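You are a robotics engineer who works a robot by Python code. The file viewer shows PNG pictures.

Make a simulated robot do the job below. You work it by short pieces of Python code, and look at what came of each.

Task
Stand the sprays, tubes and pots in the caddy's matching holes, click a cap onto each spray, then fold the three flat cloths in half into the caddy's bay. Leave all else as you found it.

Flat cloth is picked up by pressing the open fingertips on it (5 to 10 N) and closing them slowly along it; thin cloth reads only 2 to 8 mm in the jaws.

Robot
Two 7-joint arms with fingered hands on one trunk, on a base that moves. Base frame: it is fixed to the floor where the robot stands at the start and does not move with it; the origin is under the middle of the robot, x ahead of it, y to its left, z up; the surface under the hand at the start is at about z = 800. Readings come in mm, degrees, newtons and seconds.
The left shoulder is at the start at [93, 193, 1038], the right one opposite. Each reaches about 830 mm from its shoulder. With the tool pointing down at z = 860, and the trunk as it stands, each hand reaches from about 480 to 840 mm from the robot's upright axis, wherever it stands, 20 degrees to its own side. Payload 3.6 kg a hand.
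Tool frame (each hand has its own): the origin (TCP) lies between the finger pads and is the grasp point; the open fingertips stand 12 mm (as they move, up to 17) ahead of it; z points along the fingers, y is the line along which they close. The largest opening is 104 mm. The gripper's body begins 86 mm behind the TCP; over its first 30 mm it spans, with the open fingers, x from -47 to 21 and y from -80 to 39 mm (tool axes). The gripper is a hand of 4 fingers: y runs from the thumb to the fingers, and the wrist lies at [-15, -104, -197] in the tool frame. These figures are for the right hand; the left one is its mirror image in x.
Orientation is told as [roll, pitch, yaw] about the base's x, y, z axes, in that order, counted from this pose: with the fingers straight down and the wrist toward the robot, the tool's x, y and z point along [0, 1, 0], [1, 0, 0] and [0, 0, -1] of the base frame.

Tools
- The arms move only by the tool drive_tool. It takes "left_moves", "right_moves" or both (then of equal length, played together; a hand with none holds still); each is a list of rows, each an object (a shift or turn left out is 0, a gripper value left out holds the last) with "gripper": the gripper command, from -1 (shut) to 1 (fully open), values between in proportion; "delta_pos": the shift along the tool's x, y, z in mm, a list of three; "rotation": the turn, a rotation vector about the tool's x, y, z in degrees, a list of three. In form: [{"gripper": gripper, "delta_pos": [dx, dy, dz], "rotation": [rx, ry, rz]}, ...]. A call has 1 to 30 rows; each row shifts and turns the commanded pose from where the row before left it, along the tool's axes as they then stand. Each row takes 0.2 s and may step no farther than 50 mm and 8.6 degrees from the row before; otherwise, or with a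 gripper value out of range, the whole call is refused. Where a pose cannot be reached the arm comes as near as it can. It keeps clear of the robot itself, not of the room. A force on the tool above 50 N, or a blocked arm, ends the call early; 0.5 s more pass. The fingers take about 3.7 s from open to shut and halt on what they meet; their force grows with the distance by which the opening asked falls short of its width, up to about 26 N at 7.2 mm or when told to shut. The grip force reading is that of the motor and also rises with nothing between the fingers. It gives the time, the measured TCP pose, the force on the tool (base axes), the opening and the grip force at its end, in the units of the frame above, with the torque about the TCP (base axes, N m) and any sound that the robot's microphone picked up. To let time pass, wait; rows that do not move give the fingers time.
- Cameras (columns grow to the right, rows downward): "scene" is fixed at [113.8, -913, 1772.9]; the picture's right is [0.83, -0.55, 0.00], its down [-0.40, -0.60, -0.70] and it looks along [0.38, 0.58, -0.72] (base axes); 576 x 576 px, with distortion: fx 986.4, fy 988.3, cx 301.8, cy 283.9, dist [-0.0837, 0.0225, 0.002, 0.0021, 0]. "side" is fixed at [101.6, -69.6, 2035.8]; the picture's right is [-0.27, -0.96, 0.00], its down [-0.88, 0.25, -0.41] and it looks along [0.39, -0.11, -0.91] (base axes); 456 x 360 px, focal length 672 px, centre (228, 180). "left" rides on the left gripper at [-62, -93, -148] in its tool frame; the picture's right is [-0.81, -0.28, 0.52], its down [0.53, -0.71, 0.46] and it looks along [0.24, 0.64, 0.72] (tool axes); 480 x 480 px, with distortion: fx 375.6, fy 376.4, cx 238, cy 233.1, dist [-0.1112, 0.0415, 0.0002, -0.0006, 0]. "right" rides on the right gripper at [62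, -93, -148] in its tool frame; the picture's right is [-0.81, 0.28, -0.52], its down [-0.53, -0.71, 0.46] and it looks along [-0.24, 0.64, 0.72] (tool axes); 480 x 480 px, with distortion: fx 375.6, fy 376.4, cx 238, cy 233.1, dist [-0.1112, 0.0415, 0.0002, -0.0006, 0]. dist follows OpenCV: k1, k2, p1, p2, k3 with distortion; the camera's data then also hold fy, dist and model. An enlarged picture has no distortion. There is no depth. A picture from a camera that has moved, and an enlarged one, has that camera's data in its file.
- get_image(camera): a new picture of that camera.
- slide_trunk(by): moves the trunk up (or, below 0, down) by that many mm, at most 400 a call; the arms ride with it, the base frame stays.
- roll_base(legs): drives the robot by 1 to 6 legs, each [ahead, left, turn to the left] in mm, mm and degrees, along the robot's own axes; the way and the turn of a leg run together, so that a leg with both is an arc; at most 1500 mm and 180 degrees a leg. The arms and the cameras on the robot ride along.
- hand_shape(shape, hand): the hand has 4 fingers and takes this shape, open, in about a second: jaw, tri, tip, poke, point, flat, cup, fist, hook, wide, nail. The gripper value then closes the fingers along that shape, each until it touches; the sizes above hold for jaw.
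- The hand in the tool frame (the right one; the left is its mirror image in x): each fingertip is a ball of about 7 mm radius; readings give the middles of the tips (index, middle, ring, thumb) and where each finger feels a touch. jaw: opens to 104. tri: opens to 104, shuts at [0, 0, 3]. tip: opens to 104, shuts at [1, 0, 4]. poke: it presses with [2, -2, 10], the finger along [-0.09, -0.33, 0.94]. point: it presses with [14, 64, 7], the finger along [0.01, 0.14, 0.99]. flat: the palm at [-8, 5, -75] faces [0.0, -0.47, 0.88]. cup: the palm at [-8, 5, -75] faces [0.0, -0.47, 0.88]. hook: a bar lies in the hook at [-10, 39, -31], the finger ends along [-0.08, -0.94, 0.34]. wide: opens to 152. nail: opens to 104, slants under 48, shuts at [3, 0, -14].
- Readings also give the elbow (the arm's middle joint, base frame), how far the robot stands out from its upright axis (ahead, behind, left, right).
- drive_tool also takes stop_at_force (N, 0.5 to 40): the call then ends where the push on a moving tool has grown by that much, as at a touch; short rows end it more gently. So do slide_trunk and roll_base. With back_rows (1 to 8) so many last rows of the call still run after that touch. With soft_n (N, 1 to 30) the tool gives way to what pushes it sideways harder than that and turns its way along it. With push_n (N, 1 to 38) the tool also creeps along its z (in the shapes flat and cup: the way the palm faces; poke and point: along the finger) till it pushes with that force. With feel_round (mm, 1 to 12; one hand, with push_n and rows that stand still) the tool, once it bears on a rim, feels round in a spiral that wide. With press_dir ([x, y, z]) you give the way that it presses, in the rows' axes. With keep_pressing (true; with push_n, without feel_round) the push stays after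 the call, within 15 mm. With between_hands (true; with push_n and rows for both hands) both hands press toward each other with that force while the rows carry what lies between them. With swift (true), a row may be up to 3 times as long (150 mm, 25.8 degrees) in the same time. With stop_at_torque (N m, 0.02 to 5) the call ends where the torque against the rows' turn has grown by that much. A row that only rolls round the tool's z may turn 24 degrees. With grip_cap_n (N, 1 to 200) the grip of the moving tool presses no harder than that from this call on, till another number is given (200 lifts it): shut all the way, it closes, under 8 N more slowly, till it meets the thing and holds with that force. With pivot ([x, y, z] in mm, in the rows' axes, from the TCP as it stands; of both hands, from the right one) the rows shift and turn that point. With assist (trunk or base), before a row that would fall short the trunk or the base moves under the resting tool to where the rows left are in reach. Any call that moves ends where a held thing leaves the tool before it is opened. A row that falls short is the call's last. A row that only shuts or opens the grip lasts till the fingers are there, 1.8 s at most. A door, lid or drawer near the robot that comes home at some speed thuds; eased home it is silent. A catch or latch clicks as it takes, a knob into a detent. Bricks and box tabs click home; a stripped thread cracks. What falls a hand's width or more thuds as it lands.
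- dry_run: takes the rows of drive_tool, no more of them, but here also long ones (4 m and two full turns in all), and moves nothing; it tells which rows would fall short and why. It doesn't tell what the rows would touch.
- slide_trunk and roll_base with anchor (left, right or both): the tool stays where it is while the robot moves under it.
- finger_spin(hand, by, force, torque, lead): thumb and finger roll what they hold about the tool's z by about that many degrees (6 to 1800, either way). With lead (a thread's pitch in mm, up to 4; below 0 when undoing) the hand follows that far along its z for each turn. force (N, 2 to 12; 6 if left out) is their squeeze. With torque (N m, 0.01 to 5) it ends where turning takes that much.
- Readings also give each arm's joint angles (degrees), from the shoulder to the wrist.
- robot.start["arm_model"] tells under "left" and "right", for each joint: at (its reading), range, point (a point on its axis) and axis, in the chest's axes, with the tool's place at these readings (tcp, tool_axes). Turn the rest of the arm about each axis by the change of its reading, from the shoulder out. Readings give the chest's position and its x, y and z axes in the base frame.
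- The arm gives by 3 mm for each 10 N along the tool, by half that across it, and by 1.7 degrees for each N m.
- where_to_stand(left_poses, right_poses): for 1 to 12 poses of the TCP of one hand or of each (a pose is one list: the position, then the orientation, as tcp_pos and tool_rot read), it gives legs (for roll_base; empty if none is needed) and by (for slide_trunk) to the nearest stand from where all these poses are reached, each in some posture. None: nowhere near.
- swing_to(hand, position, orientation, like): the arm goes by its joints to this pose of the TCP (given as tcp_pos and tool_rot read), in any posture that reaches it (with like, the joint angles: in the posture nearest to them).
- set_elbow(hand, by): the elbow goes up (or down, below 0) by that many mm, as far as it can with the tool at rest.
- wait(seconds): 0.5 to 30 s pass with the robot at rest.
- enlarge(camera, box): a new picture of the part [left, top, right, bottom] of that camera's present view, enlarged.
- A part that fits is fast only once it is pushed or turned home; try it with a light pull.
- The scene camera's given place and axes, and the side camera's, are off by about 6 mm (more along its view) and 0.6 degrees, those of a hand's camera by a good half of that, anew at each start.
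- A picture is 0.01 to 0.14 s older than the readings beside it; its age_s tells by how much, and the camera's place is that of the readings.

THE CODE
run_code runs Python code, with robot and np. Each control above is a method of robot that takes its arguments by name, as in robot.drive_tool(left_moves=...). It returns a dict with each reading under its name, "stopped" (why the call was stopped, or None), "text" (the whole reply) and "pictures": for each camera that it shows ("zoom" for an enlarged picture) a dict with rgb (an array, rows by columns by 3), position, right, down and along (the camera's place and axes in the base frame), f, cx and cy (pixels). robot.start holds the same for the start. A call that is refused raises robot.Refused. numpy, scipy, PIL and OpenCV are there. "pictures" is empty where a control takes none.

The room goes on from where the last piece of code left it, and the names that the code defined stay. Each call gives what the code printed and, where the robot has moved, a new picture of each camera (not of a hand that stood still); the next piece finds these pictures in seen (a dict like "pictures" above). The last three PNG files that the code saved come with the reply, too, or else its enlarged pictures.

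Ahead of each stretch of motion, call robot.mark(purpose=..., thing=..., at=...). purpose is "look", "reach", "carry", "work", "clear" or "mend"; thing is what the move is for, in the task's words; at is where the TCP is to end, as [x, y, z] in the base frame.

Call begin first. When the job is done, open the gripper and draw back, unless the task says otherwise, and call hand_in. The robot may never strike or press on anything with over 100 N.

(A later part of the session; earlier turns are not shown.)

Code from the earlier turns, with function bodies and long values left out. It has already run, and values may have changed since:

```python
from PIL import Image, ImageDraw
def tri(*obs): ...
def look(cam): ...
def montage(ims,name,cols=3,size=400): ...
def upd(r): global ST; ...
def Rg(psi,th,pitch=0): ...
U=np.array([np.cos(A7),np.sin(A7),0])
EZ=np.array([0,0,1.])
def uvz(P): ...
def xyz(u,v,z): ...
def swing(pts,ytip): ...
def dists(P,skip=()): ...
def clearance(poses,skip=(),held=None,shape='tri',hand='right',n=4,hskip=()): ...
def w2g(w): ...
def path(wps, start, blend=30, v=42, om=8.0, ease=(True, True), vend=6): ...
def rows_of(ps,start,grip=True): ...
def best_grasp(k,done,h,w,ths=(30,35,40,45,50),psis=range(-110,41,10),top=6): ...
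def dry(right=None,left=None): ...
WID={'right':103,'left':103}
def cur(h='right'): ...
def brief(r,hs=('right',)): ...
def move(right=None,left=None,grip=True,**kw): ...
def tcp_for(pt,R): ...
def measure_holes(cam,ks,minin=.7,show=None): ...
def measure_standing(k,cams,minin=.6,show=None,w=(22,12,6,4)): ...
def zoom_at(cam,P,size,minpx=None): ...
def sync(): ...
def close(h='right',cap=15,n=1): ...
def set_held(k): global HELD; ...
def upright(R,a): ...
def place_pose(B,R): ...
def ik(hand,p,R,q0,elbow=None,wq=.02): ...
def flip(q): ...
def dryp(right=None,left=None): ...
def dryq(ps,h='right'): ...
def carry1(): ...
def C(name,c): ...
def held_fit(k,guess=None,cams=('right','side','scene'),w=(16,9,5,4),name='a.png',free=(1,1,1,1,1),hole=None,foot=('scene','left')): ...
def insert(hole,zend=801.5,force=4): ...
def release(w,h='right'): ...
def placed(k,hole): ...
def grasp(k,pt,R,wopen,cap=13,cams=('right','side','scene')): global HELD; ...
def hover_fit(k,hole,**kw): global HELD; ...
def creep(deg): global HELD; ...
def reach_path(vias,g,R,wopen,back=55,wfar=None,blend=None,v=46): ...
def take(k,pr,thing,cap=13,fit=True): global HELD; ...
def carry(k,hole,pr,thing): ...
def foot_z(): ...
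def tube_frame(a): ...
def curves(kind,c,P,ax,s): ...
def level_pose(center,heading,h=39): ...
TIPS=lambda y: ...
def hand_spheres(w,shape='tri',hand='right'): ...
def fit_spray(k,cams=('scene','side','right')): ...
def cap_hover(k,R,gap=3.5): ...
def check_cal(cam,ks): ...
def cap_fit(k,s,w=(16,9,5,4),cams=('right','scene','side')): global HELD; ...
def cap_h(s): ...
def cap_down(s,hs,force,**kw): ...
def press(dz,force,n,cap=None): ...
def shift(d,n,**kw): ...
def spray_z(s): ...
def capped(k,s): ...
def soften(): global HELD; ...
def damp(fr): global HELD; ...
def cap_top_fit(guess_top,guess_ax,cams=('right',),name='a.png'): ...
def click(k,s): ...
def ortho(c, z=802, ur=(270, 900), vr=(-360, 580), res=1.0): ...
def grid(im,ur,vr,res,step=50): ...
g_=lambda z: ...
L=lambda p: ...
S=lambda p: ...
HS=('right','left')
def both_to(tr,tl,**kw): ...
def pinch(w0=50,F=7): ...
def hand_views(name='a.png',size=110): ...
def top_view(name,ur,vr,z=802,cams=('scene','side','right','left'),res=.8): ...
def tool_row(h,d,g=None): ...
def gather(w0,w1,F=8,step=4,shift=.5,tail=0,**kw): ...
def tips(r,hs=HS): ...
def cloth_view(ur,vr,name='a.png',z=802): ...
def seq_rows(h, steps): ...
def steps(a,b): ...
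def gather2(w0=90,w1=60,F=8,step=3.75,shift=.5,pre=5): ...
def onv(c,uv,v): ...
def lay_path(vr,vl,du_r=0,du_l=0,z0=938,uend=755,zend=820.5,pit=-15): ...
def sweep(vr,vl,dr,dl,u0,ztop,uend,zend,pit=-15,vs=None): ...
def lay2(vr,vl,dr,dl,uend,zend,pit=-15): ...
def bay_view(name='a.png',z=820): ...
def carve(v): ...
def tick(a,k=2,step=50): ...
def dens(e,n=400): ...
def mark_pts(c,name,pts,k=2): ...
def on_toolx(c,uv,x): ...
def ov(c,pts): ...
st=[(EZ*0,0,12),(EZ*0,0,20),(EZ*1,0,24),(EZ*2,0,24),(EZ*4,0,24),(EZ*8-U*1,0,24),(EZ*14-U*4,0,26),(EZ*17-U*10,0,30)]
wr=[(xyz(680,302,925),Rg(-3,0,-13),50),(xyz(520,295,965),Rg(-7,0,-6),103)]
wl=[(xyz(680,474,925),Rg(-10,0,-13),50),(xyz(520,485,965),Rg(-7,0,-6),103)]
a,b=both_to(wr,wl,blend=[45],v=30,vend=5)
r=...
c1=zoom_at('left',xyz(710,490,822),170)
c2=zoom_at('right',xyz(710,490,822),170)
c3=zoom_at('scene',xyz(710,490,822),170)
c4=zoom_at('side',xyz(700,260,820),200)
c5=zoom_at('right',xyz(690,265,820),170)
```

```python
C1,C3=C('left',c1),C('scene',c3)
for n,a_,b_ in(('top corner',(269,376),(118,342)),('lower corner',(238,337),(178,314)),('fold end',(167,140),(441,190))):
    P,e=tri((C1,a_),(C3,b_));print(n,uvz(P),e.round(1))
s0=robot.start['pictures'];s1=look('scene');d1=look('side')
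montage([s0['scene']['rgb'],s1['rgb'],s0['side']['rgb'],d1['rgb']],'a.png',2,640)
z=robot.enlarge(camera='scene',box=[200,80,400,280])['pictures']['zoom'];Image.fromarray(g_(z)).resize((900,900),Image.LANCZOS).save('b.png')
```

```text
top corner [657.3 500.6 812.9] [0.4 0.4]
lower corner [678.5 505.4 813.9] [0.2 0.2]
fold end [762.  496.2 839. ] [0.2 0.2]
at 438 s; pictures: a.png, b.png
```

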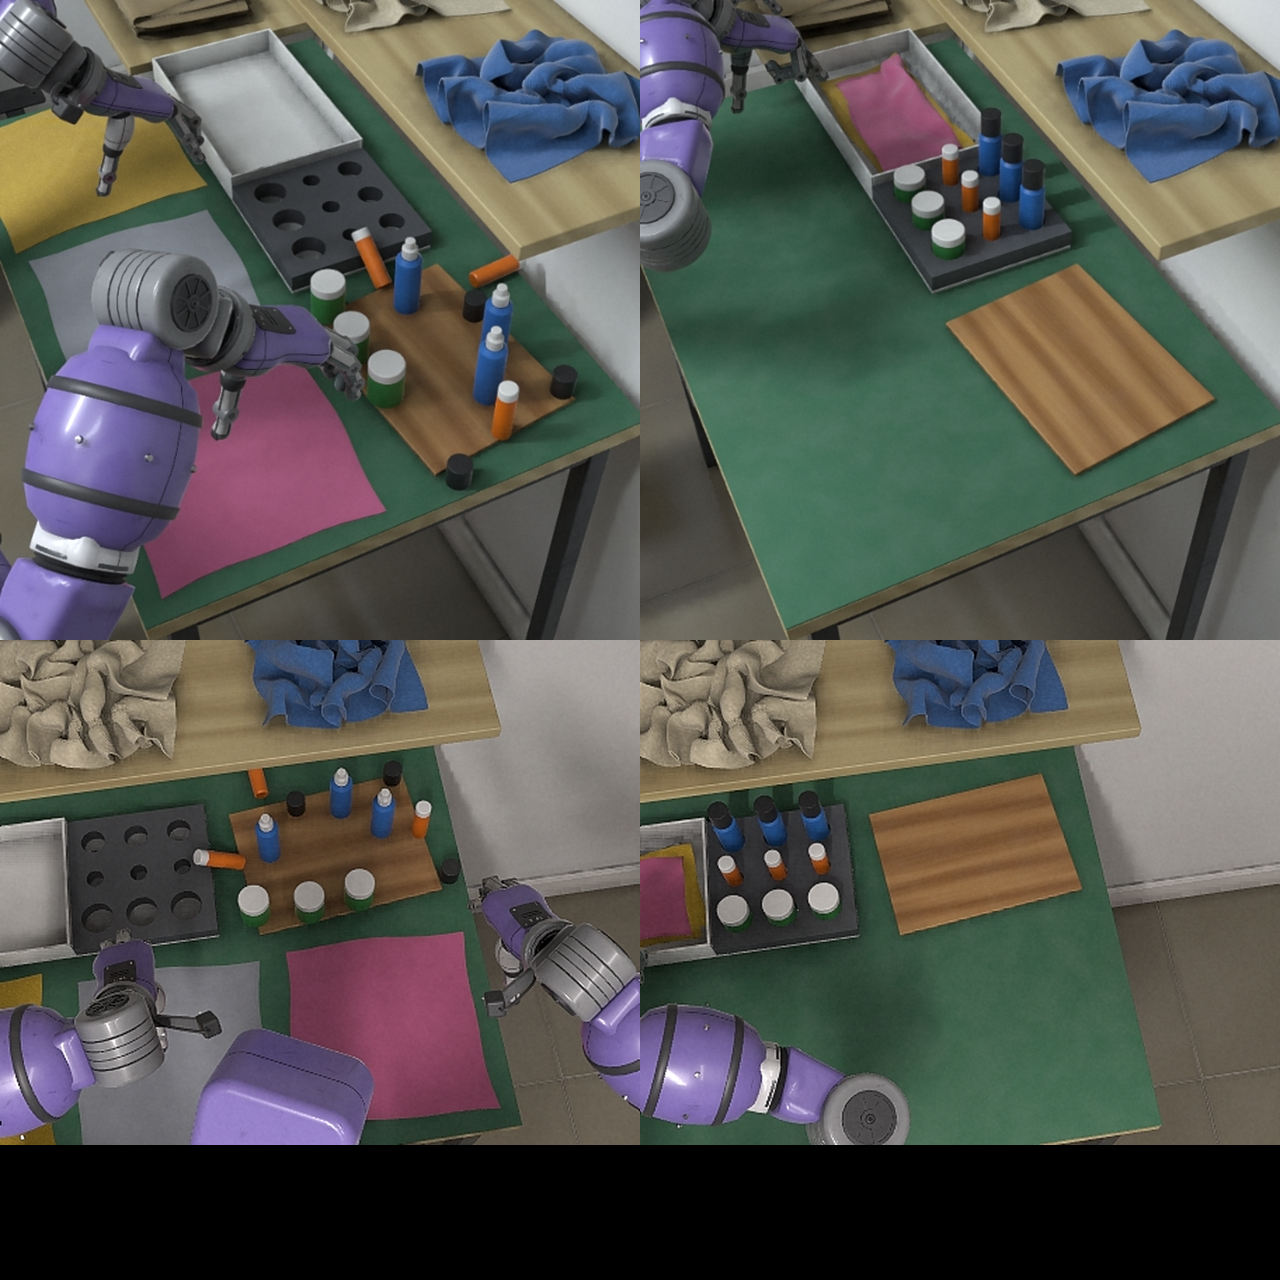

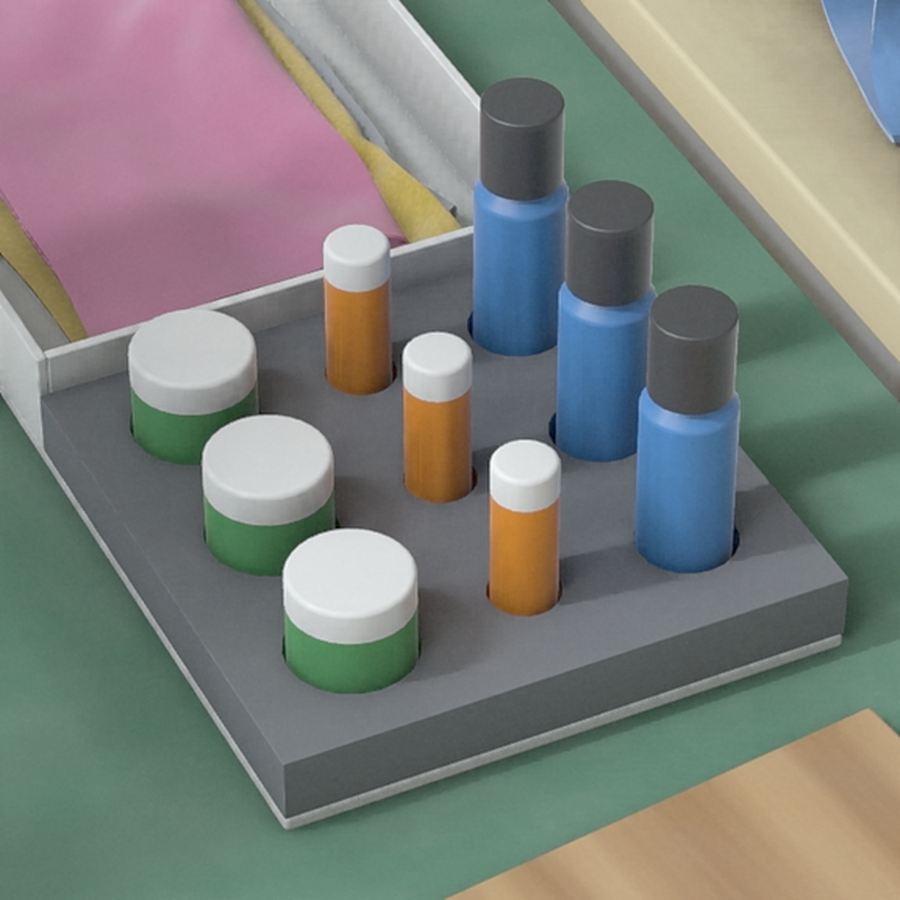

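```python
P,e=tri((C1,(125,192)),(C3,(431,181)));print('yellow fold end',uvz(P),e.round(1))
P,e=tri((C1,(159,160)),(C3,(470,213)));print('grey fold end',uvz(P),e.round(1))
P,e=tri((C1,(222,238)),(C3,(350,274)));print('foot of hump',uvz(P),e.round(1))
c3b=zoom_at('scene',xyz(710,490,822),170);c1b=zoom_at('left',xyz(710,490,822),170)
montage([g_(c3),g_(c3b),g_(c1),g_(c1b)],'a.png',2,560)
```

```text
yellow fold end [769.9 525.2 823.5] [0.3 0.3]
grey fold end [775.3 506.9 822. ] [0.5 0.5]
foot of hump [730.3 498.9 813.6] [3.4 3.4]
at 441 s; pictures: a.png
```

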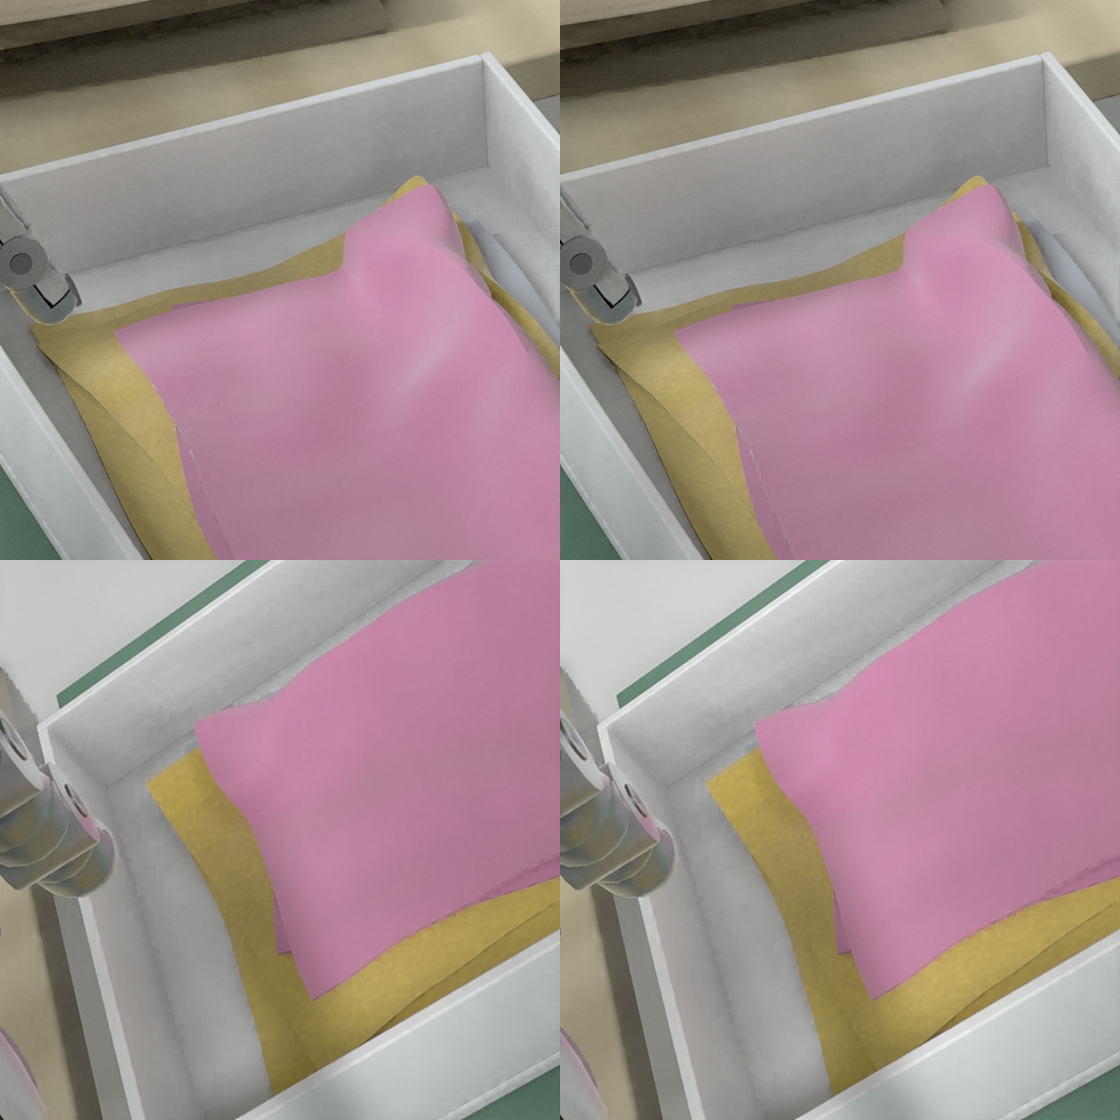

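Request:
hand_in()

```text
Handed in.
```

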